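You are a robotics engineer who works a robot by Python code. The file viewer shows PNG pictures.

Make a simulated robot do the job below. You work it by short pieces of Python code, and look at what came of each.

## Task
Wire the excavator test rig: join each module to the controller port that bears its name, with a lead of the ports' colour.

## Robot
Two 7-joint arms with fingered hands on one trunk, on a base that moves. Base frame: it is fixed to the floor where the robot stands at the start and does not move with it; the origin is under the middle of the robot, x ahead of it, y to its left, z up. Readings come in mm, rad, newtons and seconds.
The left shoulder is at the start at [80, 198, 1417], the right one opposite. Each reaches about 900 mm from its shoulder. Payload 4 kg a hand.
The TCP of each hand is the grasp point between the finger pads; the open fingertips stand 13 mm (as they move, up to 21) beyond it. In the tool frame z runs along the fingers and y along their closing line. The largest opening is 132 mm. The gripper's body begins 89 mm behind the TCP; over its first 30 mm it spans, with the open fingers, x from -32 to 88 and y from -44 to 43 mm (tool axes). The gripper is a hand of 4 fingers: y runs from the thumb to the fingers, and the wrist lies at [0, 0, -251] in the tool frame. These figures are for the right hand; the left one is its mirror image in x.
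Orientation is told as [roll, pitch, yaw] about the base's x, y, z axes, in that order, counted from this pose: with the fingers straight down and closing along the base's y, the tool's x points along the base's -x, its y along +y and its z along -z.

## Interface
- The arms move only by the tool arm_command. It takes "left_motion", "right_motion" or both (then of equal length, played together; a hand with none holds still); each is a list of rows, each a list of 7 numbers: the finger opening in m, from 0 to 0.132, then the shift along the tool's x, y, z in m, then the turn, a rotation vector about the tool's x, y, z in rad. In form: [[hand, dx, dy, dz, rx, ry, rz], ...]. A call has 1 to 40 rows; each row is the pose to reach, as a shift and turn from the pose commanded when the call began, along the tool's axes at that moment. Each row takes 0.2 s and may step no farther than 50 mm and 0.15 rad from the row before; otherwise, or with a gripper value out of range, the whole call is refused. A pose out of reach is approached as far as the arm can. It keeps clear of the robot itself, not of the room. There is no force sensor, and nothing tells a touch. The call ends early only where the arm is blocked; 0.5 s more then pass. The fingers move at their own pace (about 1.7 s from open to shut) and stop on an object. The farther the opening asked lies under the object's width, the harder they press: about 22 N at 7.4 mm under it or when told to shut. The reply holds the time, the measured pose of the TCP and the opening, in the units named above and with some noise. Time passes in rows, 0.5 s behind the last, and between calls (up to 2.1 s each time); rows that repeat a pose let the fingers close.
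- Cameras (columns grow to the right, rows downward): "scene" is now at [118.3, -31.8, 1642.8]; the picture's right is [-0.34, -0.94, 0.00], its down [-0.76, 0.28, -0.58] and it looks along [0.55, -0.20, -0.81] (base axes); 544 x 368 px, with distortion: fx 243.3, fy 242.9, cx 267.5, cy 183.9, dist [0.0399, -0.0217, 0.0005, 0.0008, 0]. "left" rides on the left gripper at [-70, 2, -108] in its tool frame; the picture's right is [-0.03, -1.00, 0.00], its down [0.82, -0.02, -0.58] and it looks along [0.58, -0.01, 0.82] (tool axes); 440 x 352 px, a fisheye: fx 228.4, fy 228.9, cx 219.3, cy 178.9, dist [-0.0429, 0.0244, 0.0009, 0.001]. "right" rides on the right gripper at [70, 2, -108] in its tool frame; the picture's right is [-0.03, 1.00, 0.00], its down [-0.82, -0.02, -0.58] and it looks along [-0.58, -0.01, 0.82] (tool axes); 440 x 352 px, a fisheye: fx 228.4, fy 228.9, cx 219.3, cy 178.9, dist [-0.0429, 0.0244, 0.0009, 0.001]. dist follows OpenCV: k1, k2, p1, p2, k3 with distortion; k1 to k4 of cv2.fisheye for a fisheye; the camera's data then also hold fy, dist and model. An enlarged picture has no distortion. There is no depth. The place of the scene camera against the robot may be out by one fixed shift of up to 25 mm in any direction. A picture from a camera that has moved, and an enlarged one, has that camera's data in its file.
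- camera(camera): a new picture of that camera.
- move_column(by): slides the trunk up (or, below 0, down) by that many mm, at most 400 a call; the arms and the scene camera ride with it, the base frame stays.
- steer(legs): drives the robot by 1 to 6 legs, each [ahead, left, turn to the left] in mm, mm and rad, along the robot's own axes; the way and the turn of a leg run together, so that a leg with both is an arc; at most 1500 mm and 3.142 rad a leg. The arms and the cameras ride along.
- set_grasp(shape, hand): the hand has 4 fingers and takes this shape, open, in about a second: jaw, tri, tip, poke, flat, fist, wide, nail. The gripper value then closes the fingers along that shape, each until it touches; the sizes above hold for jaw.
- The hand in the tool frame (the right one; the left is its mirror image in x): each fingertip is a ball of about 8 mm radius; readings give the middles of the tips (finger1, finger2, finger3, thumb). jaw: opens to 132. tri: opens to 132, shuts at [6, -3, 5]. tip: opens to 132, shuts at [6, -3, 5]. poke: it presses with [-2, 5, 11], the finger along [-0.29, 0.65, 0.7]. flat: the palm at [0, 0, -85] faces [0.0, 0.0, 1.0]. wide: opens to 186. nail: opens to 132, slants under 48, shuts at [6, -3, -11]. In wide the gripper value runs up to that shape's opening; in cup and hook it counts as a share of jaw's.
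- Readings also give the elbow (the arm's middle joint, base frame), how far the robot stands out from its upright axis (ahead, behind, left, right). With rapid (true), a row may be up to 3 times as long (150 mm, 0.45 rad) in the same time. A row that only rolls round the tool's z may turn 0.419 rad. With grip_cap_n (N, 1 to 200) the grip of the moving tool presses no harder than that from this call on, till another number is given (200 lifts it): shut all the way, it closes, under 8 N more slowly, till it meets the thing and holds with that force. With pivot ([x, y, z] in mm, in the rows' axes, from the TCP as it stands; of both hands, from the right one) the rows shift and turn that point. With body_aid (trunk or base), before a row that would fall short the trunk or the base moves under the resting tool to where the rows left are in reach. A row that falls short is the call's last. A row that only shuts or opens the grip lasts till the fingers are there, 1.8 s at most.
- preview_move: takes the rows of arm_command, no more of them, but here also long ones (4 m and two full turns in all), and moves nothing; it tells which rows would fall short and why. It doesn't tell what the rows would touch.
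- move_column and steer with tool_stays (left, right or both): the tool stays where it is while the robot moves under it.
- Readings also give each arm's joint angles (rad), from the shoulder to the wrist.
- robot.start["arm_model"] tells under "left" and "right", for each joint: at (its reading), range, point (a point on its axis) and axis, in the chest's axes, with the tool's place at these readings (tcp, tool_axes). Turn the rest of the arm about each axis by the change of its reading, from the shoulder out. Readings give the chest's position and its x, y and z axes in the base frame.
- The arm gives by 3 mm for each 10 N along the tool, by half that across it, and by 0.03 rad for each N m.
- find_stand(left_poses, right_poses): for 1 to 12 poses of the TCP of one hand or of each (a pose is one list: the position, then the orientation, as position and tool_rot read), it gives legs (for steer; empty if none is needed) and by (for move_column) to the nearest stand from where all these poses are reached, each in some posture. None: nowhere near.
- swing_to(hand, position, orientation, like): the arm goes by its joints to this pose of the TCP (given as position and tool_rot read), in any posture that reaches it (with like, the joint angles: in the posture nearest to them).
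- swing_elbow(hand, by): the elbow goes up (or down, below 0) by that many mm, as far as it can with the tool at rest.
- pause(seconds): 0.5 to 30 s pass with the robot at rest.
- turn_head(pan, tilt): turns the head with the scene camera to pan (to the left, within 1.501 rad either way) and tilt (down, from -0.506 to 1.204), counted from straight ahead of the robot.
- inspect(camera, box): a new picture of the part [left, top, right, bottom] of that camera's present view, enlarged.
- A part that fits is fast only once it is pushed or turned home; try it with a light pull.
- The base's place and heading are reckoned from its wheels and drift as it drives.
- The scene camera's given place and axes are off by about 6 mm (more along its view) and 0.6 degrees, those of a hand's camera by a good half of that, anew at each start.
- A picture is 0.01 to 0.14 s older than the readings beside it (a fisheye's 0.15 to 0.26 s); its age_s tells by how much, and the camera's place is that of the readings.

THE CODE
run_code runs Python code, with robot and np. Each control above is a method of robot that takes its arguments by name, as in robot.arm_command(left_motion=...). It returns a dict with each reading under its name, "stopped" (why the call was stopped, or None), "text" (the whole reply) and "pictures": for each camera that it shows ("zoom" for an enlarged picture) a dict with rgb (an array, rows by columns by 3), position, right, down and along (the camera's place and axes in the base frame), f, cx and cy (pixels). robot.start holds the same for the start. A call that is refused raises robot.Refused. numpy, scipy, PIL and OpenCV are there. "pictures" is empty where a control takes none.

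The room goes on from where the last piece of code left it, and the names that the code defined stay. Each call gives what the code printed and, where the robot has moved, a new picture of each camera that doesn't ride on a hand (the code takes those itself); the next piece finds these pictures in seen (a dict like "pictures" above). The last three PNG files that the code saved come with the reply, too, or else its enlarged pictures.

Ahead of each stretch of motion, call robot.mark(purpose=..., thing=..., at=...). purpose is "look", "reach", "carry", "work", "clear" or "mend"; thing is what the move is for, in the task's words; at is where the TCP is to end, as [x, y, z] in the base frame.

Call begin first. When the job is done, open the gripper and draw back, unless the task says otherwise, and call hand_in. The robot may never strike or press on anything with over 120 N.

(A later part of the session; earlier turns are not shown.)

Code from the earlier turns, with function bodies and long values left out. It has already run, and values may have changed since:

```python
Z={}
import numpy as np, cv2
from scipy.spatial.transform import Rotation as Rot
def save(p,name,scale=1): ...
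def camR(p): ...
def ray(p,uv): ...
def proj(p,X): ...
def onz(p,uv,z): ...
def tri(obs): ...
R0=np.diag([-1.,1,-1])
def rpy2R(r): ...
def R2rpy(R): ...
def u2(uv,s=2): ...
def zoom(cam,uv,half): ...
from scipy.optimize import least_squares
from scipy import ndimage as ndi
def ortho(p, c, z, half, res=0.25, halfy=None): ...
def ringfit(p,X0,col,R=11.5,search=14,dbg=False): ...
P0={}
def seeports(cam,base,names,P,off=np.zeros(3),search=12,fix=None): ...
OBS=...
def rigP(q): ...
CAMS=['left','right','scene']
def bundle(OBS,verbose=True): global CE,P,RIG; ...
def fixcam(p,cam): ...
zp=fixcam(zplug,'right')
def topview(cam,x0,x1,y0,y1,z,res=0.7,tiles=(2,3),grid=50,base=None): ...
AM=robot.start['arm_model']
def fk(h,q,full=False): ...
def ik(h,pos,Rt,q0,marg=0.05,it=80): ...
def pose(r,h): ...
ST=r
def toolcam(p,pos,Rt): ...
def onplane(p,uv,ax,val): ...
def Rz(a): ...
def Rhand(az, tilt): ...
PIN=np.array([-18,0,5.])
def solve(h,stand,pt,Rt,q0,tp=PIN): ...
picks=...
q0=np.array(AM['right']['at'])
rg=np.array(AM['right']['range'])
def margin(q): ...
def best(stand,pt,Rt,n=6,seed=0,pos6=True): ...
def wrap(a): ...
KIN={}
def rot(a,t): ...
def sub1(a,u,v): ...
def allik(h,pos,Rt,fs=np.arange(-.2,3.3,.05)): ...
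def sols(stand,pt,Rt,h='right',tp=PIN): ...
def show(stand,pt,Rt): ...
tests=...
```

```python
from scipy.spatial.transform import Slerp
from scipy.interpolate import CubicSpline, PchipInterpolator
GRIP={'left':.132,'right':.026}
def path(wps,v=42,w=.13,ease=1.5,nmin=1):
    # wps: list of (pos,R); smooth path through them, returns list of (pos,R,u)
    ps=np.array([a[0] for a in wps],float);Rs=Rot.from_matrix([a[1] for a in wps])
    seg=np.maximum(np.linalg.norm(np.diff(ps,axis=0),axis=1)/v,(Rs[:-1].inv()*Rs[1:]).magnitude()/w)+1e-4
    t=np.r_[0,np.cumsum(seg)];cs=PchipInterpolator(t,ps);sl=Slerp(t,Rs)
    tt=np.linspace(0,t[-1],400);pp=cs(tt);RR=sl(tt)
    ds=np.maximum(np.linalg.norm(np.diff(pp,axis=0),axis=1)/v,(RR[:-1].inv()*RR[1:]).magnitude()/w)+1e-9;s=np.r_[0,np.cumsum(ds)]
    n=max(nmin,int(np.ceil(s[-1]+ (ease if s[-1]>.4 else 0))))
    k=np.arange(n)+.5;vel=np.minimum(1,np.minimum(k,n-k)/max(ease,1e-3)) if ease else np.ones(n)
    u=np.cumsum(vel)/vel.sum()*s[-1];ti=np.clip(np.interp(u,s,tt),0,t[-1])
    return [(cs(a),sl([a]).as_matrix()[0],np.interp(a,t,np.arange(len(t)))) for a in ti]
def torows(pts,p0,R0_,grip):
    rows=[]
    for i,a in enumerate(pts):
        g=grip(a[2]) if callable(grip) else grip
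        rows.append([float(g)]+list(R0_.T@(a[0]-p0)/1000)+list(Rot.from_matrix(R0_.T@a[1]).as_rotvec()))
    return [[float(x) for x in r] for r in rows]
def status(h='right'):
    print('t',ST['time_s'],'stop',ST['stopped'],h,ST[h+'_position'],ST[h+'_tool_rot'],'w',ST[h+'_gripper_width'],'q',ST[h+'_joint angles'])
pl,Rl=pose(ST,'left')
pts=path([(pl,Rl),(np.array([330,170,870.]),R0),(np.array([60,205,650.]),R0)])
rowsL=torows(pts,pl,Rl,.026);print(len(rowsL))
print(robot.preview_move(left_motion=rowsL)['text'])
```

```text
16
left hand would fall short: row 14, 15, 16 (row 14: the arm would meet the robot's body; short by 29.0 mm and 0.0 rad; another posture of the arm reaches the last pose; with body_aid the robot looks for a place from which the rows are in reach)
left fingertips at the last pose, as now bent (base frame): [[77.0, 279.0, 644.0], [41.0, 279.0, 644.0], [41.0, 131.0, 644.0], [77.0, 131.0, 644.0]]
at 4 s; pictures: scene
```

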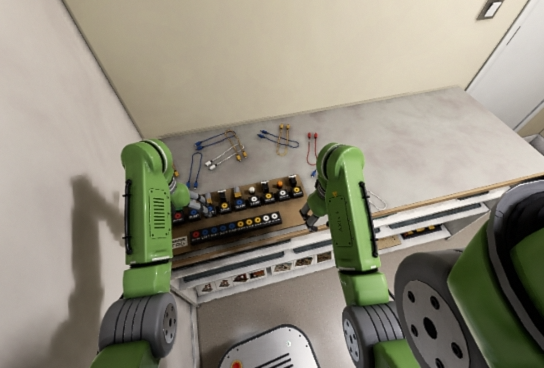

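```python
pts=path([(pl,Rl),(np.array([340,185,880.]),R0),(np.array([135,199,640.]),R0)])
rowsL=torows(pts,pl,Rl,.026);print(len(rowsL))
t=robot.preview_move(left_motion=rowsL)['text'];print(t)
if 'fall short' not in t:
    robot.mark(purpose='clear',thing='left arm, out of the way of the rig',at=[135,199,640])
    ST=robot.arm_command(left_motion=rowsL);print(ST['text'])
    save(robot.camera(camera='left')['pictures']['left'],'a.png',2)
```

```text
15
every row is in reach
left fingertips at the last pose, as now bent (base frame): [[152.0, 273.0, 635.0], [116.0, 273.0, 635.0], [116.0, 125.0, 634.0], [152.0, 125.0, 634.0]]
time_s: 7.6
left_position: [136.2, 197.6, 639.7]
left_tool_rot: [-0.001, 0.001, 0.0]
left_gripper_width: 26.6
left_shape: jaw
left_fingertips: [[-18.2, 19.9, 5.1], [19.2, 20.0, 4.7], [18.1, -21.3, 4.8], [-17.7, -21.2, 4.3]]
left_joint angles: [-0.003, -0.63, 0.093, 1.405, 2.871, 1.016, -1.838]
left_elbow: [-76.1, 200.2, 1117.3]
right_position: [372.7, -266.0, 1002.6]
right_tool_rot: [0.001, 0.0, -0.001]
right_gripper_width: 25.3
right_shape: tip
right_fingertips: [[17.8, 20.5, 4.9], [-18.4, 20.9, 5.0], [-18.3, -20.8, 4.7], [17.6, -21.4, 5.6]]
right_joint angles: [0.232, -0.709, 1.243, 1.461, 2.032, 2.656, 0.229]
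right_elbow: [89.4, -200.8, 1162.9]
left joints allow a turn about the tool's z of: [1.222, -4.712]
trunk travel left (down, up): [-826.0, 14.0]
robot x, y, heading: [2.8, 0.1, 0.002]
stands out: [426.0, 275.0, 275.0, 328.0]
chest position: [0.6, -0.8, 1415.4]
chest axes: [[1.0, 0.0, -0.0002], [0.0, 1.0, 0.0002], [0.0002, -0.0002, 1.0]]
head pan, tilt: [-0.351, 0.946]
at 8 s; pictures: scene, a.png
```

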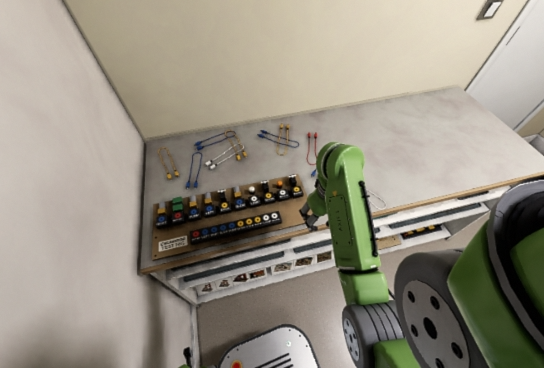

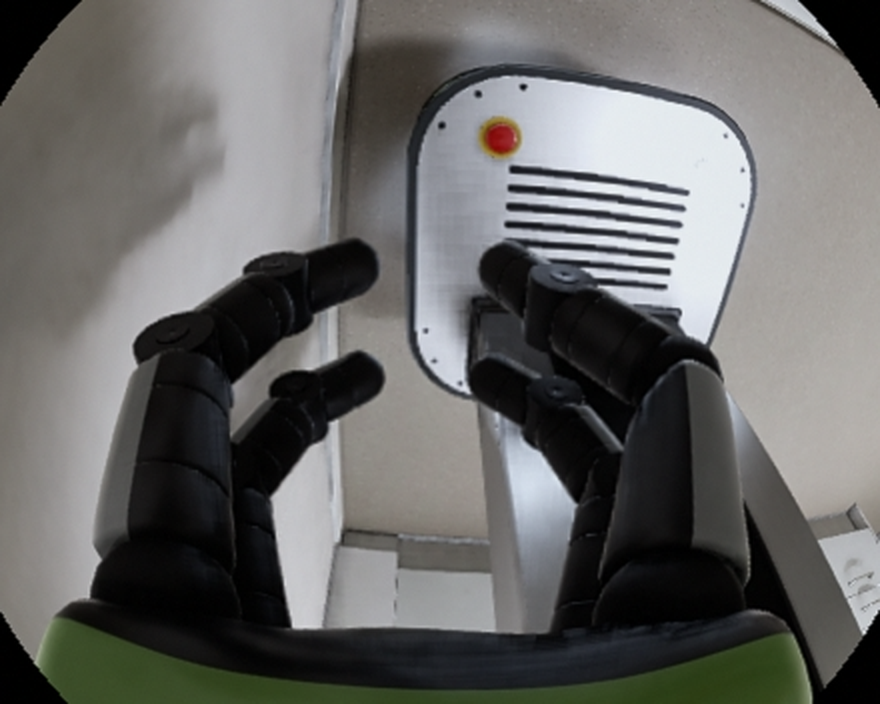

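```python
open('/workdir/plug.py','w').write('''
from scipy.spatial import ConvexHull
DIM=dict(a=6.,b=11.,r=1.3,pr=2.75,pl=11.)
_ico=Rot.random(150,random_state=1).apply([1,0,0]);_ico=np.r_[_ico,np.eye(3),-np.eye(3)]
def bodypts(D=None):
    D=D or DIM;r=D['r']
    c=np.array([[i*(D['b']-r),j*(D['a']-r),k*(D['a']-r)] for i in(1,-1) for j in(1,-1) for k in(1,-1)])
    return np.concatenate([ci+r*_ico[(_ico*np.sign(ci)>=-1e-9).all(1)] for ci in c])
def pinpts(D=None):
    D=D or DIM;t=np.linspace(0,2*np.pi,24,endpoint=False)
    return np.concatenate([np.c_[np.full(24,u),r*np.cos(t),r*np.sin(t)] for u,r in[(D['b'],D['pr']),(D['b']+D['pl']-1.2,D['pr']),(D['b']+D['pl'],D['pr']-1.2)]])
def score(rgb,col):
    f=np.asarray(rgb).astype(np.float32)+6
    if col=='w': return np.log(f.min(2))
    s={'r':f[...,0]-np.maximum(f[...,1],f[...,2]),'b':f[...,2]-f[...,0],'y':f[...,0]-f[...,2]}[col]
    return np.clip(s/(f.max(2)+25),0,.5)*2
def outline(p,Xm,c,Rp,n=90):
    uv=proj(p,Xm@Rp.T+c);h=ConvexHull(uv).vertices;a=uv[h];b=np.roll(a,-1,0);Ls=np.linalg.norm(b-a,axis=1)
    s=np.r_[0,np.cumsum(Ls)];t=(np.arange(n)+.5)/n*s[-1];i=np.searchsorted(s,t)-1;f=((t-s[i])/Ls[i])[:,None]
    X3=Xm[h][i]*(1-f)+np.roll(Xm[h],-1,0)[i]*f;d=(b-a)[i]/Ls[i][:,None]
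    return X3,np.c_[d[:,1],-d[:,0]]
def fitplug(pics,col,posefun,q0,sig,rng=(5,3,2,1,.7),occl=None,D=None):
    q=np.array(q0,float);Xm=bodypts(D);Ss=[ndi.gaussian_filter(score(p['rgb'],col),1.) for p in pics]
    for rg_ in rng:
        c,Rp=posefun(q);data=[]
        for p,S_ in zip(pics,Ss):
            X3,nr=outline(p,Xm,c,Rp);Xw=X3@Rp.T+c;uv=proj(p,Xw);k=p['f']/((c-p['position'])@camR(p)[:,2])
            ts=np.arange(-rg_*k-2,rg_*k+2.01,.25);pp=uv[:,None]+ts[None,:,None]*nr[:,None]
            pr=ndi.map_coordinates(S_,[pp[...,1],pp[...,0]],order=1,mode='nearest');g=-np.gradient(pr,axis=1)*4
            j=(g*np.exp(-.5*(ts/(rg_*k+2))**2)).argmax(1);w=g[np.arange(len(j)),j];ok=(w>max(.02,.3*np.percentile(w,75)))&(j>0)&(j<len(ts)-1)
            if occl is not None: ok&=~occl(p,Xw)
            data.append((p,X3[ok],nr[ok],(uv+ts[j][:,None]*nr)[ok],k))
        def res(q,raw=False):
            c,Rp=posefun(q);r=np.concatenate([((proj(p,X@Rp.T+c)-m)*n).sum(1)/k for p,X,n,m,k in data if len(X)])
            if raw:return r
            sc=max(.15,rg_/5);return np.r_[np.sign(r)*np.sqrt(np.log1p((r/sc)**2)),(q-q0)/sig]
        q=least_squares(res,q,x_scale=np.array(sig,float),max_nfev=25).x
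    r=res(q,True);return q,int((np.abs(r)<.3).sum()),len(r)
def drawplug(p,c,Rp,scale=2,extra=None):
    im=cv2.resize(np.asarray(p['rgb']),None,fx=scale,fy=scale,interpolation=cv2.INTER_CUBIC)
    for Xm,cl in[(bodypts(),(0,255,0)),(pinpts(),(255,0,255))]:
        uv=(proj(p,Xm@Rp.T+c)+.5)*scale-.5;h=ConvexHull(uv).vertices
        cv2.polylines(im,[np.round(uv[h]*16).astype(np.int32)],True,cl,1,cv2.LINE_AA,4)
    for X in (extra or []):
        uv=(proj(p,X)+.5)*scale-.5;cv2.polylines(im,[np.round(uv*16).astype(np.int32)],True,(0,255,255),1,cv2.LINE_AA,4)
    return im
def lying(q): return np.array([q[0],q[1],q[3]]),Rz(np.radians(q[2]))
def look(cam,X,size=30):
    b=fixcam(robot.camera(camera=cam)['pictures'][cam],cam);uv=proj(b,X)[0]
    return fixcam(zoom(cam,uv,max(18,b['f']*size/np.linalg.norm(X-b['position']))),cam)
def mosaic(ims,name,h=None):
    h=h or min(i.shape[0] for i in ims)
    save(np.concatenate([cv2.resize(i,(int(i.shape[1]*h/i.shape[0]),h),interpolation=cv2.INTER_AREA) for i in ims],1),name)
''')
exec(open('/workdir/plug.py').read())
X=np.array([661,-424,799.]);pa=look('scene',X);pb=look('right',X,25)
q,a,b=fitplug([pa,pb],'b',lying,[661,-424,130,799],[5,5,10,3]);print(q,a,b)
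mosaic([drawplug(p,*lying(q)) for p in(pa,pb)],'a.png')
topview('scene',450,1150,-650,350,799,res=0.75,tiles=(3,4))[0].save('b.png')
```

```text
[ 664.4 -426.   130.2  798.4] 61 84
at 8 s; pictures: a.png, b.png
```

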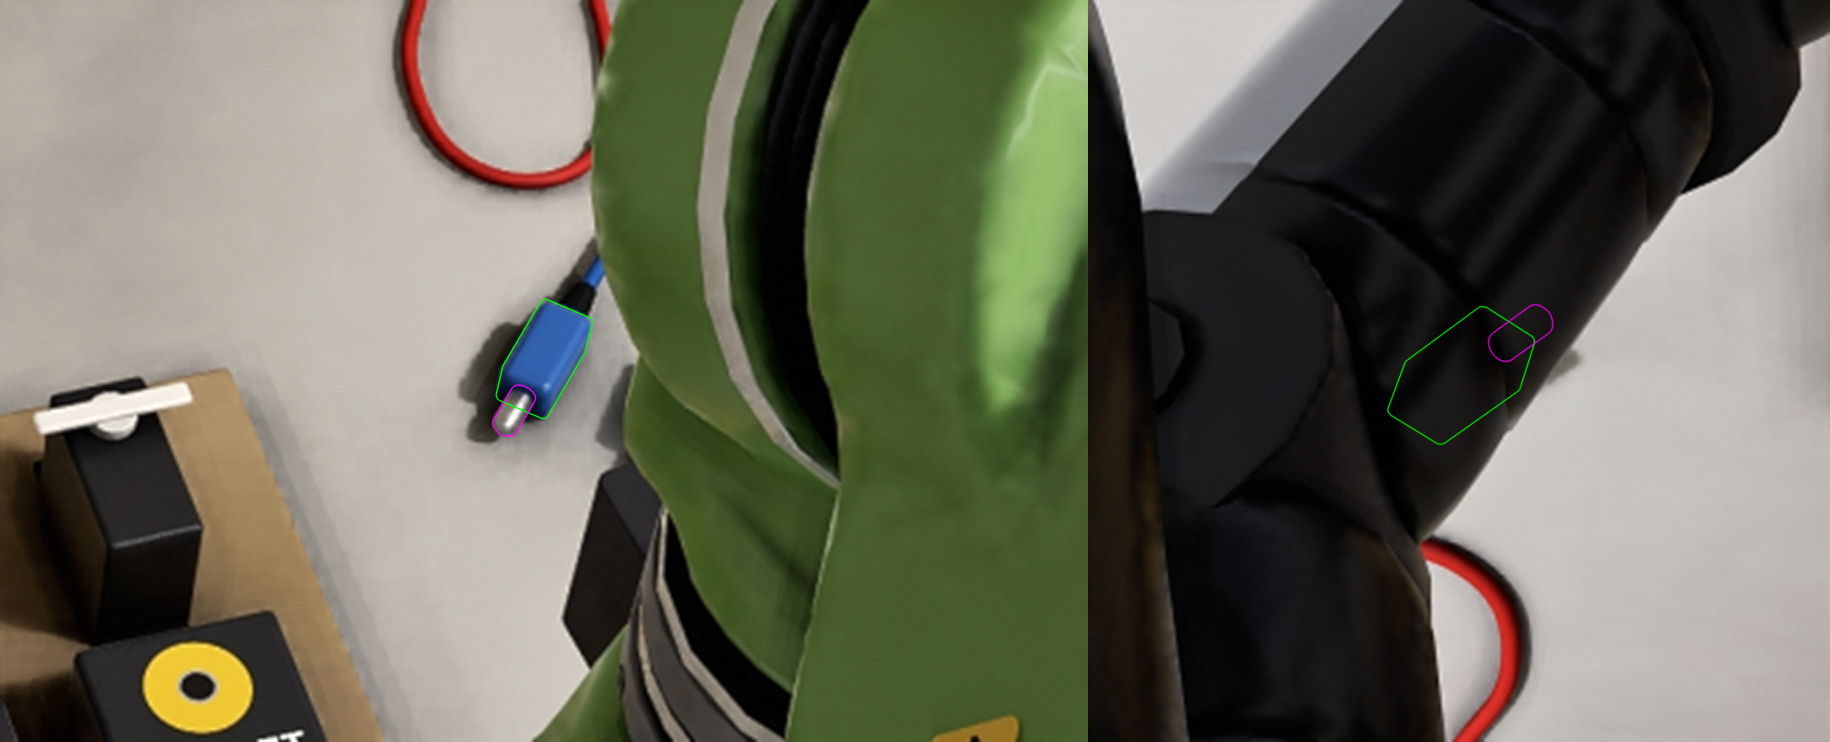

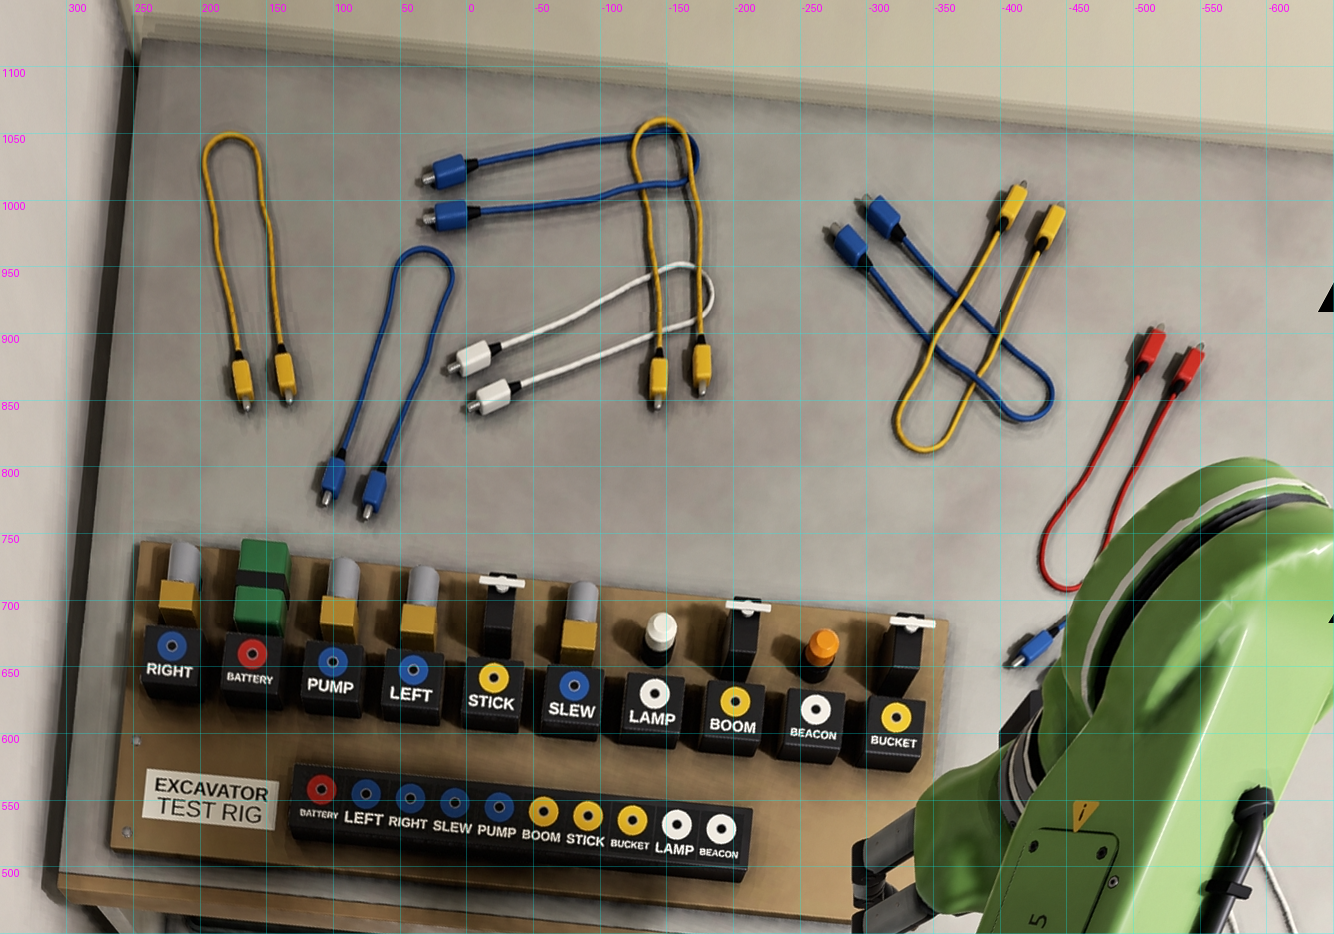

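```python
for a_,b_,r_ in [(6,11,1.3),(6,11,2),(6.2,11,2),(6,11.5,2),(5.8,11,1.6),(6,10.5,1.3),(6.5,11,2)]:
    D=dict(DIM,a=a_,b=b_,r=r_);q,a,b=fitplug([pa,zp],'b',lying,[663,-425,130,799],[5,5,10,3],D=D);print(a_,b_,r_,q,a,b)
q,a,b=fitplug([pa,zp],'b',lying,[663,-425,130,799],[5,5,10,3])
im=drawplug(zp,*lying(q),scale=4);save(im[750:1250,900:1450],'a.png',1.6)
ZP=799
def findplug(x,y,psi,col,cams=('scene',),z=None,sz=.05,sig=4):
    z=z or ZP;pics=[look(c,np.array([x,y,z]),24) for c in cams]
    q,a,b=fitplug(pics,col,lying,[x,y,psi,z],[sig,sig,10,sz]);return q,a,b,[drawplug(p,*lying(q),scale=1.3) for p in pics]
ims=[]
for x,y,psi,col in[(890,-513,-28,'r'),(875,-541,-30,'r'),(851,-20,110,'w'),(866,-143,180,'y')]:
    q,a,b,im=findplug(x,y,psi,col);print(q,a,b);ims+=[i[80:400,200:520] for i in im]
mosaic(ims,'b.png')
```

```text
6 11 1.3 [ 661.  -423.1  129.9  803.1] 95 164
6 11 2 [ 661.4 -423.5  129.5  802.4] 129 165
6.2 11 2 [ 661.5 -423.3  129.6  802.7] 90 164
6 11.5 2 [ 661.4 -423.5  130.   802.4] 139 164
5.8 11 1.6 [ 661.4 -423.6  129.3  802.4] 129 165
6 10.5 1.3 [ 661.1 -423.3  129.6  803.2] 104 165
6.5 11 2 [ 662.2 -424.   133.9  801.4] 67 164
[ 887.5 -512.3  -23.9  799. ] 71 82
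[ 873.4 -540.9  -28.2  799. ] 67 82
[852.6 -20.4 117.8 799. ] 40 83
[ 866.6 -143.8  182.3  799. ] 51 88
at 8 s; pictures: a.png, b.png
```

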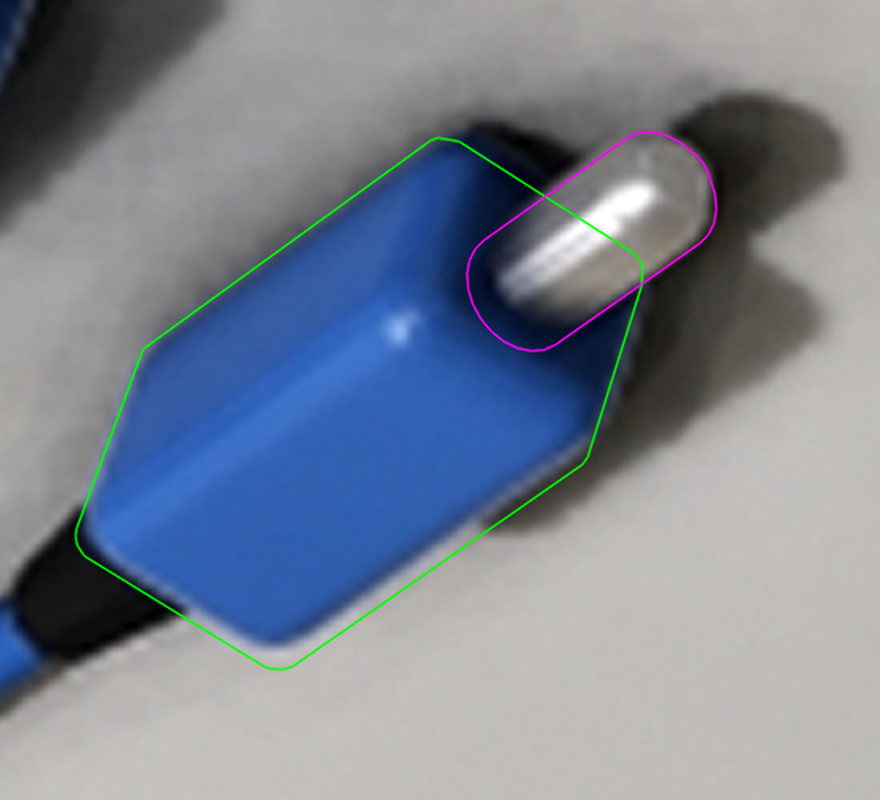

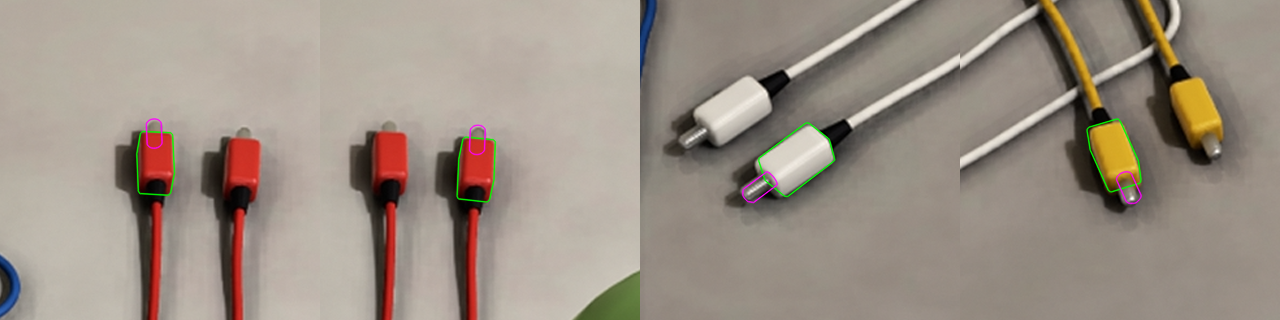

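```python
DIM.update(a=5.95,b=11.2,r=1.9,pr=2.65,pl=11.)
robot.mark(purpose='reach',thing='red lead (drive up to the bench)',at=[536,-311,1002])
ST=robot.steer(legs=[[188,0,-0.1]]);print(ST['text'])
for k in OBS:k['ep']=0
EP=1
def bundle(OBS,verbose=True):
    global RIG,P,CE
    views=sorted({k['view'] for k in OBS});nv=len(views);eps=sorted({k['ep'] for k in OBS});ne=len(eps)
    ci=np.array([CAMS.index(k['cam']) for k in OBS]);vi=np.array([views.index(k['view']) for k in OBS]);ei=np.array([eps.index(k['ep']) for k in OBS])
    names=list(P0);ni=np.array([names.index(k['n']) for k in OBS]);pos0=np.array([k['pos'] for k in OBS]);Rc0=np.array([k['Rc'] for k in OBS]);dd=np.array([k['d'] for k in OBS])
    def rq(q,e):
        a=q[:9].copy();a[[0,1,3]]=q[27+3*e:30+3*e];return a
    def res(q):
        Pp=np.array([[v for v in rigP(rq(q,e)).values()] for e in range(ne)])
        ce=q[9:27].reshape(3,6);ve=q[27+3*ne:].reshape(nv,6)
        pos=pos0+np.einsum('nij,nj->ni',Rc0,ce[ci,:3])+ve[vi,:3]
        Rc=Rot.from_rotvec(ve[:,3:]).as_matrix()[vi]@Rc0@Rot.from_rotvec(ce[:,3:]).as_matrix()[ci]
        w=np.einsum('nji,nj->ni',Rc,Pp[ei,ni]-pos);dist=np.linalg.norm(w,axis=1)[:,None]
        sg=np.array([[2.5]*3+[.004]*3]*2+[[15]*3+[.008]*3])
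        return np.r_[((w-dd*dist)/(0.1+dist*2e-4)).ravel(),(ce/sg).ravel(),(ve/[.4,.4,.4,.0012,.0012,.0012]).ravel(),q[[0,1,3]]]
    q0=np.zeros(27+3*ne+6*nv);q0[[2,4,5,6]]=RIG[[2,4,5,6]];q0[27:27+3*ne]=np.tile(RIG[[0,1,3]],ne);q0[9:27]=np.concatenate([np.r_[CE[c]] for c in CAMS])
    s=least_squares(res,q0,x_scale='jac',loss='soft_l1',f_scale=2);q=s.x
    RIG=rq(q,ne-1);P=rigP(RIG);CE={c:(q[9+6*i:12+6*i],q[12+6*i:15+6*i]) for i,c in enumerate(CAMS)}
    if verbose:
        with np.printoptions(precision=3):
            print('rig',RIG,'rms',np.sqrt(np.mean(s.fun**2)))
            for c in CAMS[1:]:print(c,CE[c][0],np.degrees(CE[c][1]))
    return s
DONE=set()
def observe(cams=('right','scene'),search=8,names=None,maxn=20):
    for cam in cams:
        raw=robot.camera(camera=cam)['pictures'][cam];b=fixcam(raw,cam)
        o=seeports(cam,b,[n for n in (names or P) if n not in DONE],P,search=search,fix=lambda z:fixcam(z,cam))
        o=[k for k in o if k['q']>.8 and abs(k['R']-10.7)<.5]
        for k in o:
            d=k['X']-k['pos'];k['d']=k['Rc'].T@d/np.linalg.norm(d);k['pos']=np.array(raw['position']);k['Rc']=camR(raw);k['ep']=EP;k['view']='%s%.1f'%(cam,ST['time_s']);k.pop('p')
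        OBS[:]=[k for k in OBS if k['view']!='%s%.1f'%(cam,ST['time_s'])]+o
        if o:print(cam,len(o),'offset',np.mean([k['X']-P[k['n']] for k in o],0),'sd',np.std([k['X']-P[k['n']] for k in o],0))
observe(search=14);s=bundle(OBS)
save(robot.camera(camera='right')['pictures']['right'],'a.png',2)
```

```text
time_s: 10.6
left_position: [343.8, 173.4, 640.4]
left_tool_rot: [0.0, 0.005, -0.096]
left_gripper_width: 26.6
left_shape: jaw
left_fingertips: [[-18.2, 19.9, 5.1], [19.2, 20.0, 4.7], [18.1, -21.3, 4.8], [-17.7, -21.2, 4.3]]
left_joint angles: [-0.003, -0.648, 0.129, 1.386, 2.871, 1.012, -1.838]
left_elbow: [135.9, 193.8, 1117.2]
right_position: [536.7, -311.1, 1001.6]
right_tool_rot: [0.0, 0.004, -0.095]
right_gripper_width: 25.3
right_shape: tip
right_fingertips: [[17.8, 20.5, 4.9], [-18.4, 20.9, 5.0], [-18.3, -20.8, 4.7], [17.6, -21.4, 5.6]]
right_joint angles: [0.232, -0.635, 1.127, 1.546, 1.92, 2.782, 0.119]
right_elbow: [261.9, -219.4, 1146.7]
trunk travel left (down, up): [-825.0, 15.0]
robot x, y, heading: [188.2, -6.0, -0.102]
stands out: [425.0, 275.0, 275.0, 328.0]
chest position: [193.5, -9.7, 1414.9]
chest axes: [[0.9954, -0.0957, -0.0019], [0.0957, 0.9954, 0.0002], [0.0019, -0.0003, 1.0]]
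head pan, tilt: [-0.351, 0.946]
right 14 offset [2.3 0.2 0. ] sd [0.5 0.5 0. ]
scene 20 offset [1.6 1.3 0. ] sd [0.4 0.2 0. ]
rig [622.028 -46.94  828.674  -0.095  58.445  32.241 -92.731   0.128   0.352] rms 0.23069963648584318
right [-0.128  1.751 -2.365] [ 0.035 -0.035 -0.03 ]
scene [-16.786   5.221  -2.43 ] [-0.333 -0.14   0.064]
at 11 s; pictures: scene, a.png
```

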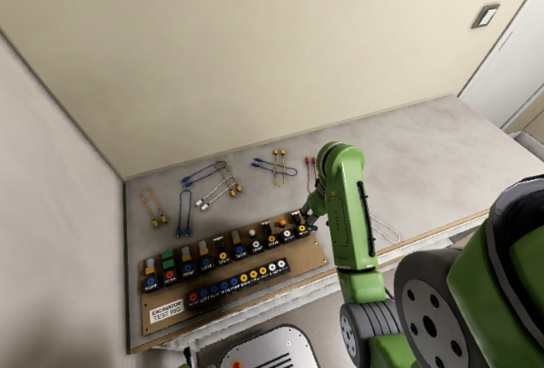

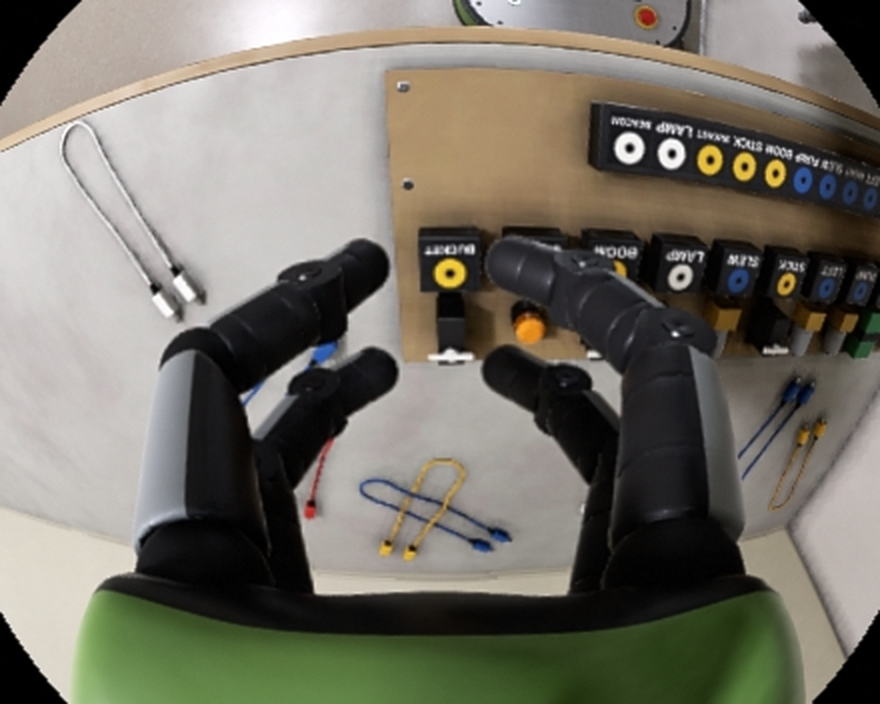

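```python
def Rw(az,t):return Rhand(az+180,t)
print(Rw(0,60).round(2))
def stand(zc=None):
    c=ST['chest position'];a=ST['chest axes'][0];return (c[0],c[1],np.arctan2(a[1],a[0]),zc or c[2])
tests=[('R pick',(887,-512,800),-25,60),('Y3',(980,-440,800),-25,60),('B3',(965,-287,800),42,60),('Y2',(868,-143,800),0,0),('Y1',(870,135,800),5,20),('B1',(785,68,800),-15,0),('W1',(852,-20,800),-70,0),('B4',(662,-423,800),-50,0),('2nd',(800,-170,800),90,0),('2nd',(800,-100,800),130,0),('2nd',(850,-100,800),-40,55)]
tests+=[(n,P[n]+[0,0,20],a,t) for n,a,t in [('mRIGHT',20,70),('mBATTERY',90,-10),('mBATTERY',120,-10),('mSTICK',0,70),('mSTICK',40,70),('mBUCKET',0,70),('mBUCKET',-90,-10),('mBUCKET',90,-10),('cBATTERY',70,70),('cPUMP',70,70),('cSTICK',70,70),('cBEACON',55,70),('cPUMP',-95,-10)]]
for zc in [1180,1300,1400]:
    print(zc)
    for n,p,az,t in tests:print(n.ljust(9),str(az).ljust(4),str(t).ljust(3),show(stand(zc),p,Rw(az,t)))
```

```text
, 2.1, -1.6]        0.10 [-0.6, 1.0, 0.4, 0.1, 0.6, -1.9, 2.9]       
W1        -70  0    0.29 [-0.4, 1.2, 0.0, 0.3, 2.5, 1.9, -0.7]        0.29 [-0.4, 1.2, 0.0, 0.3, 0.6, -1.9, -2.6]      
B4        -50  0    0.42 [0.4, 0.0, 1.2, 0.7, 2.2, 2.4, -2.1]         0.23 [0.4, 0.0, 1.4, 0.4, 0.8, -2.3, 2.8]        
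2nd       90   0    0.51 [-0.2, 0.5, 0.7, 0.6, 2.3, 2.4, 2.4]         0.51 [-0.2, 0.5, 0.7, 0.6, 0.9, -2.4, 1.0]       
2nd       130  0    0.51 [-0.3, 0.5, 0.7, 0.6, 2.3, 2.4, 1.8]         0.51 [-0.3, 0.5, 0.7, 0.6, 0.9, -2.4, 0.4]       
2nd       -40  55   0.86 [-0.6, 0.4, 0.4, 1.0, 1.7, 1.7, -0.9]        0.09 [-0.6, 0.2, 1.2, 0.1, -0.5, -1.5, -2.9]     
mRIGHT    20   70   0.67 [-1.2, -0.3, 0.9, 1.2, 1.9, 1.1, -1.0]       0.29 [-1.2, 0.1, 0.1, 1.8, -0.5, -1.3, 2.7]      
mBATTERY  90   -10  0.14 [-0.9, 0.7, 0.7, 0.5, 1.9, 2.6, 2.9]         0.33 [-0.9, 0.7, 0.8, 0.4, 0.9, -2.5, 1.8]       
mBATTERY  120  -10  0.37 [-1.0, 0.5, 0.9, 0.4, 2.0, 2.5, 2.5]         0.37 [-1.0, 0.5, 0.9, 0.4, 0.8, -2.5, 1.2]       
mSTICK    0    70   0.56 [-1.1, -0.6, 0.6, 1.9, 1.8, 1.4, -1.0]       0.13 [-1.1, -0.2, -0.2, 2.4, -0.5, -1.5, 2.9]    
mSTICK    40   70   0.17 [-0.3, -1.0, 1.0, 1.8, -2.7, 0.9, -2.5]      0.41 [-0.3, -0.6, 0.4, 2.2, 0.9, -1.0, 1.3]      
mBUCKET   0    70   0.24 [0.6, -0.9, 0.5, 2.2, -2.6, 1.1, -2.8]       0.27 [0.6, -0.9, 0.5, 2.2, 1.2, -1.1, 1.0]       
mBUCKET   -90  -10  -                                                 -                                                
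mBUCKET   90   -10  -                                                 -                                                
cBATTERY  70   70   0.24 [-0.5, -0.6, 0.6, 2.0, -2.6, 1.2, -2.8]      0.54 [-0.5, -0.6, 0.6, 2.0, 1.2, -1.2, 1.1]      
cPUMP     70   70   0.12 [0.1, -1.0, 1.0, 1.8, -2.5, 1.8, 2.9]        0.43 [0.1, -0.6, 0.5, 2.1, 1.8, -1.8, 1.0]       
cSTICK    70   70   0.21 [0.4, -0.9, 0.9, 1.8, -2.7, 2.2, 2.6]        0.50 [0.4, -0.6, 0.5, 2.1, 2.1, -2.2, 1.1]       
cBEACON   55   70   0.04 [0.8, -1.1, 1.1, 1.7, -2.8, 2.4, 2.3]        0.34 [0.8, -0.8, 0.7, 2.0, 2.3, -2.5, 1.2]       
cPUMP     -95  -10  0.03 [-0.5, -0.8, 1.6, 1.3, 2.2, 2.7, -0.5]       0.03 [-0.5, -0.8, 1.6, 1.3, 1.3, -2.7, -1.4]     
1300
R pick    -25  60   -                                                 0.66 [0.3, 0.4, 0.2, 0.8, 0.1, -0.4, 1.7]        
Y3        -25  60   -                                                 -                                                
B3        42   60   -                                                 -                                                
Y2        0    0    -                                                 -                                                
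Y1        5    20   -                                                 -                                                
B1        -15  0    -                                                 -                                                
W1        -70  0    -                                                 -                                                
B4        -50  0    0.54 [0.4, 0.3, 0.3, 1.2, 2.3, 2.3, -2.0]         0.41 [0.4, 0.0, 1.0, 0.5, 0.6, -2.0, 2.6]        
2nd       90   0    0.40 [-0.2, 0.7, 0.0, 0.9, 2.5, 2.0, 2.6]         0.67 [-0.2, 0.6, 0.3, 0.7, 0.6, -2.0, 0.7]       
2nd       130  0    0.40 [-0.3, 0.7, 0.0, 0.9, 2.5, 2.0, 2.0]         0.67 [-0.3, 0.6, 0.3, 0.7, 0.6, -2.0, 0.2]       
2nd       -40  55   0.63 [-0.6, 0.4, 0.3, 0.7, 1.8, 1.4, -0.5]        0.24 [-0.6, 0.4, 0.6, 0.3, -0.6, -1.3, -2.8]     
mRIGHT    20   70   0.67 [-1.2, -0.2, 0.9, 0.8, 1.7, 0.9, -0.4]       0.17 [-1.2, -0.3, 1.3, 0.2, -1.2, -0.8, -2.8]    
mBATTERY  90   -10  0.08 [-0.9, 0.7, 0.6, 0.1, 2.4, 1.9, -2.9]        0.58 [-0.9, 0.8, 0.1, 0.7, 0.7, -2.2, 1.6]       
mBATTERY  120  -10  0.37 [-1.0, 0.6, 0.2, 0.9, 2.2, 2.3, 2.6]         0.67 [-1.0, 0.6, 0.4, 0.7, 0.6, -2.2, 1.1]       
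mSTICK    0    70   0.67 [-1.1, -0.5, 0.3, 1.8, 1.7, 1.2, -0.6]       0.17 [-1.1, -1.0, 1.3, 1.0, -1.0, -1.1, -2.8]    
mSTICK    40   70   0.31 [-0.3, -0.4, -0.0, 2.0, -2.5, 0.7, -2.7]     0.50 [-0.3, -0.7, 0.4, 1.8, 1.1, -0.7, 0.7]      
mBUCKET   0    70   -                                                 0.41 [0.6, -0.7, 0.3, 2.0, 1.4, -0.9, 0.5]       
mBUCKET   -90  -10  0.38 [0.3, -0.4, 1.2, 1.1, 2.3, 2.5, -1.3]        0.38 [0.3, -0.4, 1.2, 1.1, 1.1, -2.5, -2.5]      
mBUCKET   90   -10  0.46 [0.0, -0.5, 1.1, 1.3, 2.0, 2.4, 2.1]         0.46 [0.0, -0.5, 1.1, 1.3, 0.7, -2.4, 0.8]       
cBATTERY  70   70   0.11 [-0.5, -1.0, 1.4, 0.9, -2.0, 0.9, 2.9]       0.66 [-0.5, -0.5, 0.3, 1.8, 1.3, -1.0, 0.6]      
cPUMP     70   70   0.34 [0.1, -0.8, 0.7, 1.6, -2.4, 1.6, 2.7]        0.50 [0.1, -0.5, 0.1, 2.0, 1.7, -1.7, 0.6]       
cSTICK    70   70   0.28 [0.4, -0.9, 0.9, 1.4, -2.6, 2.0, 2.3]        0.64 [0.4, -0.5, 0.2, 1.9, 1.9, -2.1, 0.7]       
cBEACON   55   70   0.11 [0.8, -1.0, 1.2, 1.2, -2.7, 2.2, 2.1]        0.52 [0.8, -0.5, 0.1, 1.9, 2.1, -2.3, 0.8]       
cPUMP     -95  -10  0.45 [-0.5, -0.6, 1.0, 1.6, 2.4, 2.4, -0.3]       0.50 [-0.5, -0.6, 1.0, 1.6, 1.0, -2.4, -1.7]     
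1400
R pick    -25  60   -                                                 -                                                
Y3        -25  60   -                                                 -                                                
B3        42   60   -                                                 -                                                
Y2        0    0    -                                                 -                                                
Y1        5    20   -                                                 -                                                
B1        -15  0    -                                                 -                                                
W1        -70  0    -                                                 -                                                
B4        -50  0    0.29 [0.4, 0.4, 0.1, 1.0, 2.6, 1.8, -1.8]         0.54 [0.4, 0.2, 0.5, 0.6, 0.5, -1.7, 2.5]        
2nd       90   0    -                                                 -                                                
2nd       130  0    -                                                 -                                                
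2nd       -40  55   -                                                 -                                                
mRIGHT    20   70   0.67 [-1.2, 0.1, 0.4, 0.8, 1.5, 0.8, -0.0]        0.39 [-1.2, 0.0, 0.7, 0.4, -1.4, -0.8, -2.6]     
mBATTERY  90   -10  -                                                 -                                                
mBATTERY  120  -10  0.04 [-1.0, 0.8, -0.0, 0.6, 2.4, 1.8, 3.0]        0.44 [-1.0, 0.8, -0.0, 0.6, 0.4, -1.8, 0.9]      
mSTICK    0    70   0.68 [-1.1, -0.5, 0.5, 1.2, 1.5, 1.0, -0.1]       0.47 [-1.1, -0.7, 1.0, 0.8, -1.2, -1.0, -2.5]    
mSTICK    40   70   0.35 [-0.3, -0.8, 1.0, 0.9, -1.5, 0.5, 2.6]       0.63 [-0.3, -0.5, 0.3, 1.4, 1.6, -0.5, 0.1]      
mBUCKET   0    70   0.30 [0.6, -0.8, 0.6, 1.4, -1.8, 0.8, 2.7]        0.49 [0.6, -0.7, 0.3, 1.5, 1.7, -0.8, 0.0]       
mBUCKET   -90  -10  0.40 [0.3, -0.0, 0.3, 1.5, 2.5, 2.3, -1.2]        0.31 [0.3, -0.0, 0.3, 1.5, 1.0, -2.3, -2.7]      
mBUCKET   90   -10  0.64 [0.0, -0.2, 0.4, 1.5, 2.2, 2.2, 2.3]         0.79 [0.0, -0.3, 0.6, 1.4, 0.5, -2.1, 0.6]       
cBATTERY  70   70   0.41 [-0.5, -0.7, 1.1, 0.6, -1.7, 0.8, 2.5]       0.66 [-0.5, -0.5, 0.5, 1.3, 1.6, -0.9, 0.1]      
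cPUMP     70   70   0.55 [0.1, -0.5, 0.4, 1.4, -2.3, 1.5, 2.5]        0.62 [0.1, -0.5, 0.4, 1.4, 1.7, -1.5, 0.2]       
cSTICK    70   70   0.37 [0.4, -0.8, 1.0, 0.9, -2.5, 1.8, 2.1]        0.63 [0.4, -0.5, 0.4, 1.4, 1.8, -1.9, 0.3]       
cBEACON   55   70   0.22 [0.8, -0.9, 1.4, 0.5, -2.6, 1.9, 1.8]        0.63 [0.8, -0.5, 0.4, 1.4, 1.9, -2.1, 0.3]       
cPUMP     -95  -10  0.29 [-0.5, -0.1, 0.1, 1.9, 2.6, 2.1, -0.2]       0.81 [-0.5, -0.3, 0.4, 1.6, 0.8, -2.0, -1.9]
at 11 s; pictures: none, as the robot has not moved
```

```python
def chest():
    return np.array(ST['chest position']),np.array(ST['chest axes']).T
def jpath(q1,n=9):
    c,Rc=chest();qa=np.array(ST['right_joint angles'])
    for u in np.linspace(0,1,n):
        p,Rr,pts,_=fk('right',qa+(q1-qa)*u,True);print((c+Rc@(p+Rr@PIN)).round(),'z',np.round(Rc@Rr[:,2],2).tolist(),'wrist',(c+Rc@pts[5]).round(),'elbow',(c+Rc@pts[3]).round())
def hv(a):return np.array([np.cos(np.radians(a)),np.sin(np.radians(a)),0])
def pickq(pt,Rt,sg=-1,zc=None,near=None):
    S_=[t for t in sols(stand(zc),pt,Rt) if t[1][5]*sg>0]
    if near is not None:S_.sort(key=lambda t:np.abs(t[1]-near).sum()-3*min(t[0],.4))
    return S_[0][1]
def swing(pt,Rt,like):
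    global ST
    ST=robot.swing_to(hand='right',position=(pt-Rt@PIN).tolist(),orientation=R2rpy(Rt).tolist(),like=[float(x) for x in like]);status()
q,a,b,im=findplug(889,-509,-25,'r');print(q,a,b)
PL=q;Rt=Rw(PL[2],60);pre=np.array([PL[0],PL[1],845.])-hv(PL[2])*55
DZ=135
q1=pickq(pre+[0,0,DZ],Rt);print(q1.round(2).tolist());jpath(q1)
robot.mark(purpose='reach',thing='red lead, first plug',at=(pre-Rt@PIN).tolist())
swing(pre+[0,0,DZ],Rt,q1)
```

```text
[ 889.8 -509.5  -22.8  799. ] 60 81
[0.36, -0.01, 0.66, 1.0, 0.27, -0.71, 1.65]
[ 554. -311.  998.] z [-0.0, 0.0, -1.0] wrist [ 536. -310. 1254.] elbow [ 263. -217. 1149.]
[ 545. -453. 1014.] z [-0.09, -0.5, -0.86] wrist [ 551. -321. 1235.] elbow [ 275. -222. 1144.]
[ 553. -555. 1090.] z [-0.12, -0.86, -0.49] wrist [ 566. -332. 1216.] elbow [ 288. -227. 1139.]
[ 595. -600. 1186.] z [-0.02, -1.0, -0.04] wrist [ 581. -343. 1198.] elbow [ 301. -233. 1136.]
[ 671. -589. 1257.] z [0.23, -0.92, 0.32] wrist [ 595. -355. 1181.] elbow [ 314. -239. 1134.]
[ 764. -545. 1267.] z [0.55, -0.71, 0.44] wrist [ 608. -368. 1165.] elbow [ 327. -246. 1132.]
[ 841. -498. 1206.] z [0.83, -0.48, 0.28] wrist [ 620. -380. 1150.] elbow [ 341. -254. 1132.]
[ 872. -476. 1096.] z [0.94, -0.34, -0.09] wrist [ 632. -393. 1136.] elbow [ 354. -261. 1133.]
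[ 838. -488.  979.] z [0.8, -0.33, -0.5] wrist [ 642. -406. 1123.] elbow [ 367. -270. 1135.]
t 14.9 stop None right [844.3, -489.3, 998.5] [-0.001, 1.049, 2.743] w 25.4 q [0.363, -0.038, 0.726, 0.951, 0.278, -0.686, 1.632]
at 15 s; pictures: scene, 180_zoom.png
```

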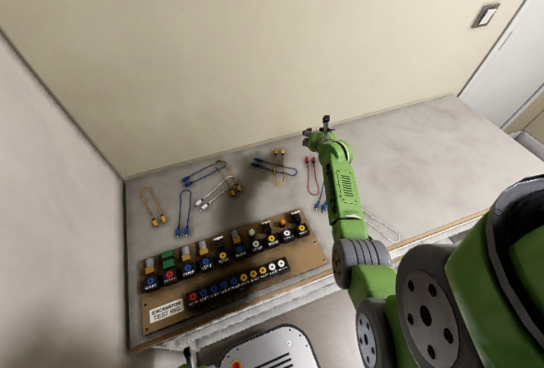

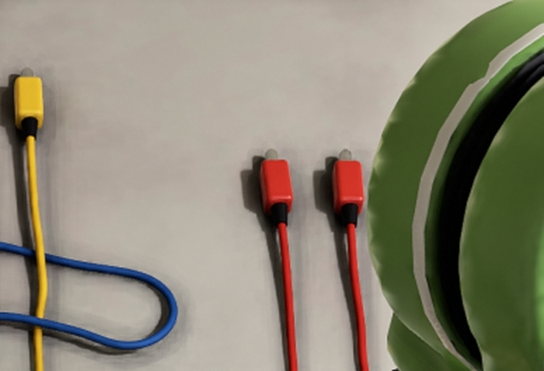

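```python
Xp=np.array([PL[0],PL[1],799.]);pics=[look('right',Xp,35),look('scene',Xp,30)]
ST=robot.move_column(by=-DZ);status();print(ST['chest position'])
pics+=[look('right',Xp,35)]
pics2=look('scene',Xp,30)
q,a,b=fitplug(pics,'r',lying,PL,[4,4,8,4]);print(q,a,b)
mosaic([drawplug(p,*lying(q)) for p in pics],'a.png',600)
save(robot.camera(camera='right')['pictures']['right'],'b.png',2)
observe(cams=('scene',))
```

```text
t 17.1 stop None right [844.1, -489.9, 863.3] [-0.002, 1.051, 2.746] w 25.4 q [0.361, -0.019, 0.675, 0.993, 0.278, -0.698, 1.641]
[190.3, -10.4, 1280.0]
[ 883.1 -504.2  -24.1  808. ] 133 186
scene 20 offset [ 0.3 -0.   0. ] sd [0.1 0.3 0. ]
at 17 s; pictures: scene, b.png
```

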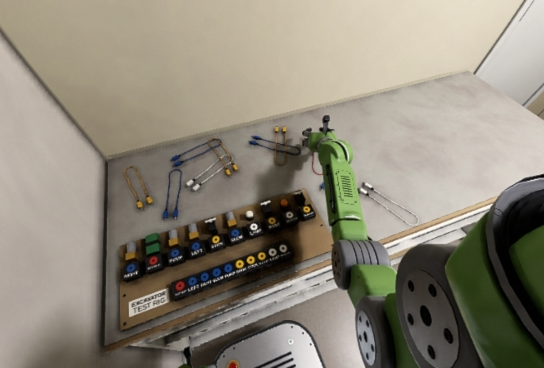

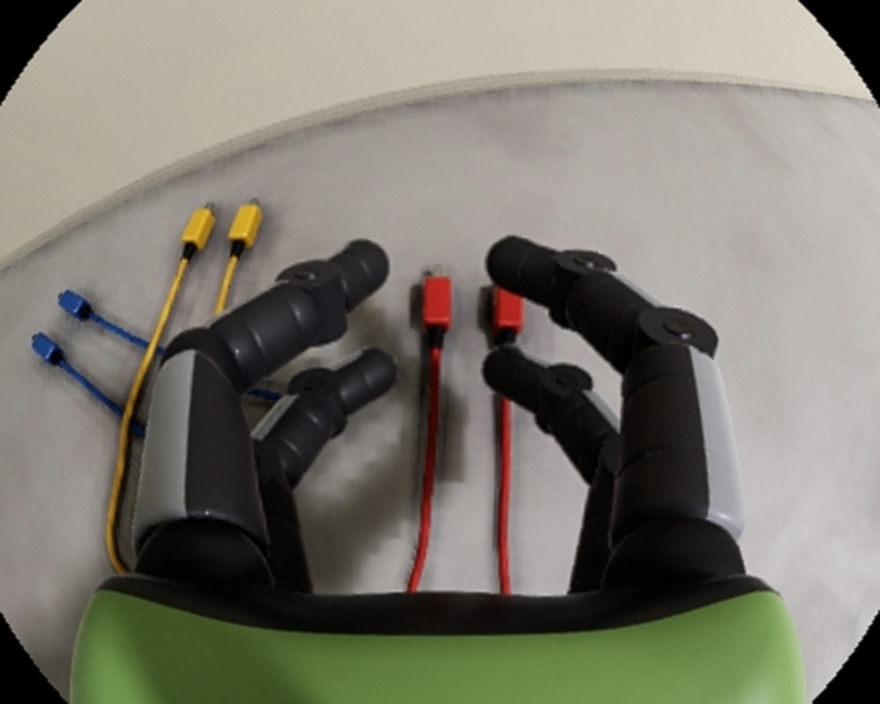

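```python
mosaic([drawplug(p,*lying(q),scale=3)[300:1000,300:1100] for p in pics],'a.png',600)
for sub in([0,2],[0,1],[1,2],[2]):
    print(sub,fitplug([pics[i] for i in sub],'r',lying,q,[4,4,8,6]))
# scene stereo, start vs now
zA0=dict(Z['a']);zA0=fixcam(zA0,'scene')
def toep(p):  # epoch 0 -> now
    p=dict(p);Rr=Rz(RIG[3]-(-0.099));p['position']=Rr@(p['position']-[619.63,-48.8,0])+[RIG[0],RIG[1],0]
    for k in('right','down','along'):p[k]=Rr@p[k]
    return p
zA0=toep(zA0)
for x,y,psi,col in[(868,-141,180,'y'),(787,70,165,'b'),(990,15,95,'b')]:
    pn=look('scene',np.array([x,y,800.]),30);print(fitplug([zA0,pn],col,lying,[x,y,psi,800],[5,5,8,8]))
for x,y,psi,col in[(995,-407,-25,'y'),(966,-284,42,'b')]:
    X=np.array([x,y,800.]);pn=look('scene',X,30);ph=look('right',X,30);print(fitplug([ph,pn,toep(fixcam(Z['b'],'scene'))],col,lying,[x,y,psi,800],[5,5,8,8]))
```

```text
[0, 2] (array([ 880.8, -503.3,  -24.6,  812.7]), 79, 105)
[0, 1] (array([ 889.3, -509.2,  -22.5,  799.3]), 82, 128)
[1, 2] (array([ 883.5, -504.3,  -24. ,  807.7]), 127, 162)
[2] (array([ 881.5, -503.5,  -24.7,  811.6]), 72, 81)
(array([ 851.8, -137.9,  181.6,  819.8]), 103, 175)
(array([781.3,  71.6, 160.9, 802.1]), 114, 170)
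(array([990. ,  16. ,  98.5, 799.1]), 131, 178)
(array([ 995.1, -403.9,  -25.9,  802.6]), 82, 190)
(array([ 970.5, -285. ,   42.7,  797.3]), 127, 194)
at 17 s; pictures: none, as the robot has not moved
```

```python
def crop(p,c,Rp,mm=26,out=600,extra=None):
    uv=proj(p,c)[0];k=p['f']/((c-p['position'])@camR(p)[:,2]);h=mm*k;s=out/(2*h)
    M=np.array([[s,0,-s*(uv[0]-h)],[0,s,-s*(uv[1]-h)]]);im=cv2.warpAffine(np.asarray(p['rgb']),M,(out,out),flags=cv2.INTER_CUBIC)
    for Xm,cl in[(bodypts(),(0,255,0)),(pinpts(),(255,0,255))]:
        w=proj(p,Xm@Rp.T+c)*s+M[:,2];hh=ConvexHull(w).vertices
        cv2.polylines(im,[np.round(w[hh]*16).astype(np.int32)],True,cl,1,cv2.LINE_AA,4)
    for X in (extra or []):
        w=proj(p,X)*s+M[:,2];cv2.polylines(im,[np.round(w*16).astype(np.int32)],True,(0,255,255),1,cv2.LINE_AA,4)
    return im
mosaic([crop(p,*lying(q)) for p in pics],'a.png')
q2=np.array([889.3,-509.2,-22.5,799.3])
mosaic([crop(p,*lying(q2)) for p in pics],'b.png')
```

```text
at 17 s; pictures: a.png, b.png
```

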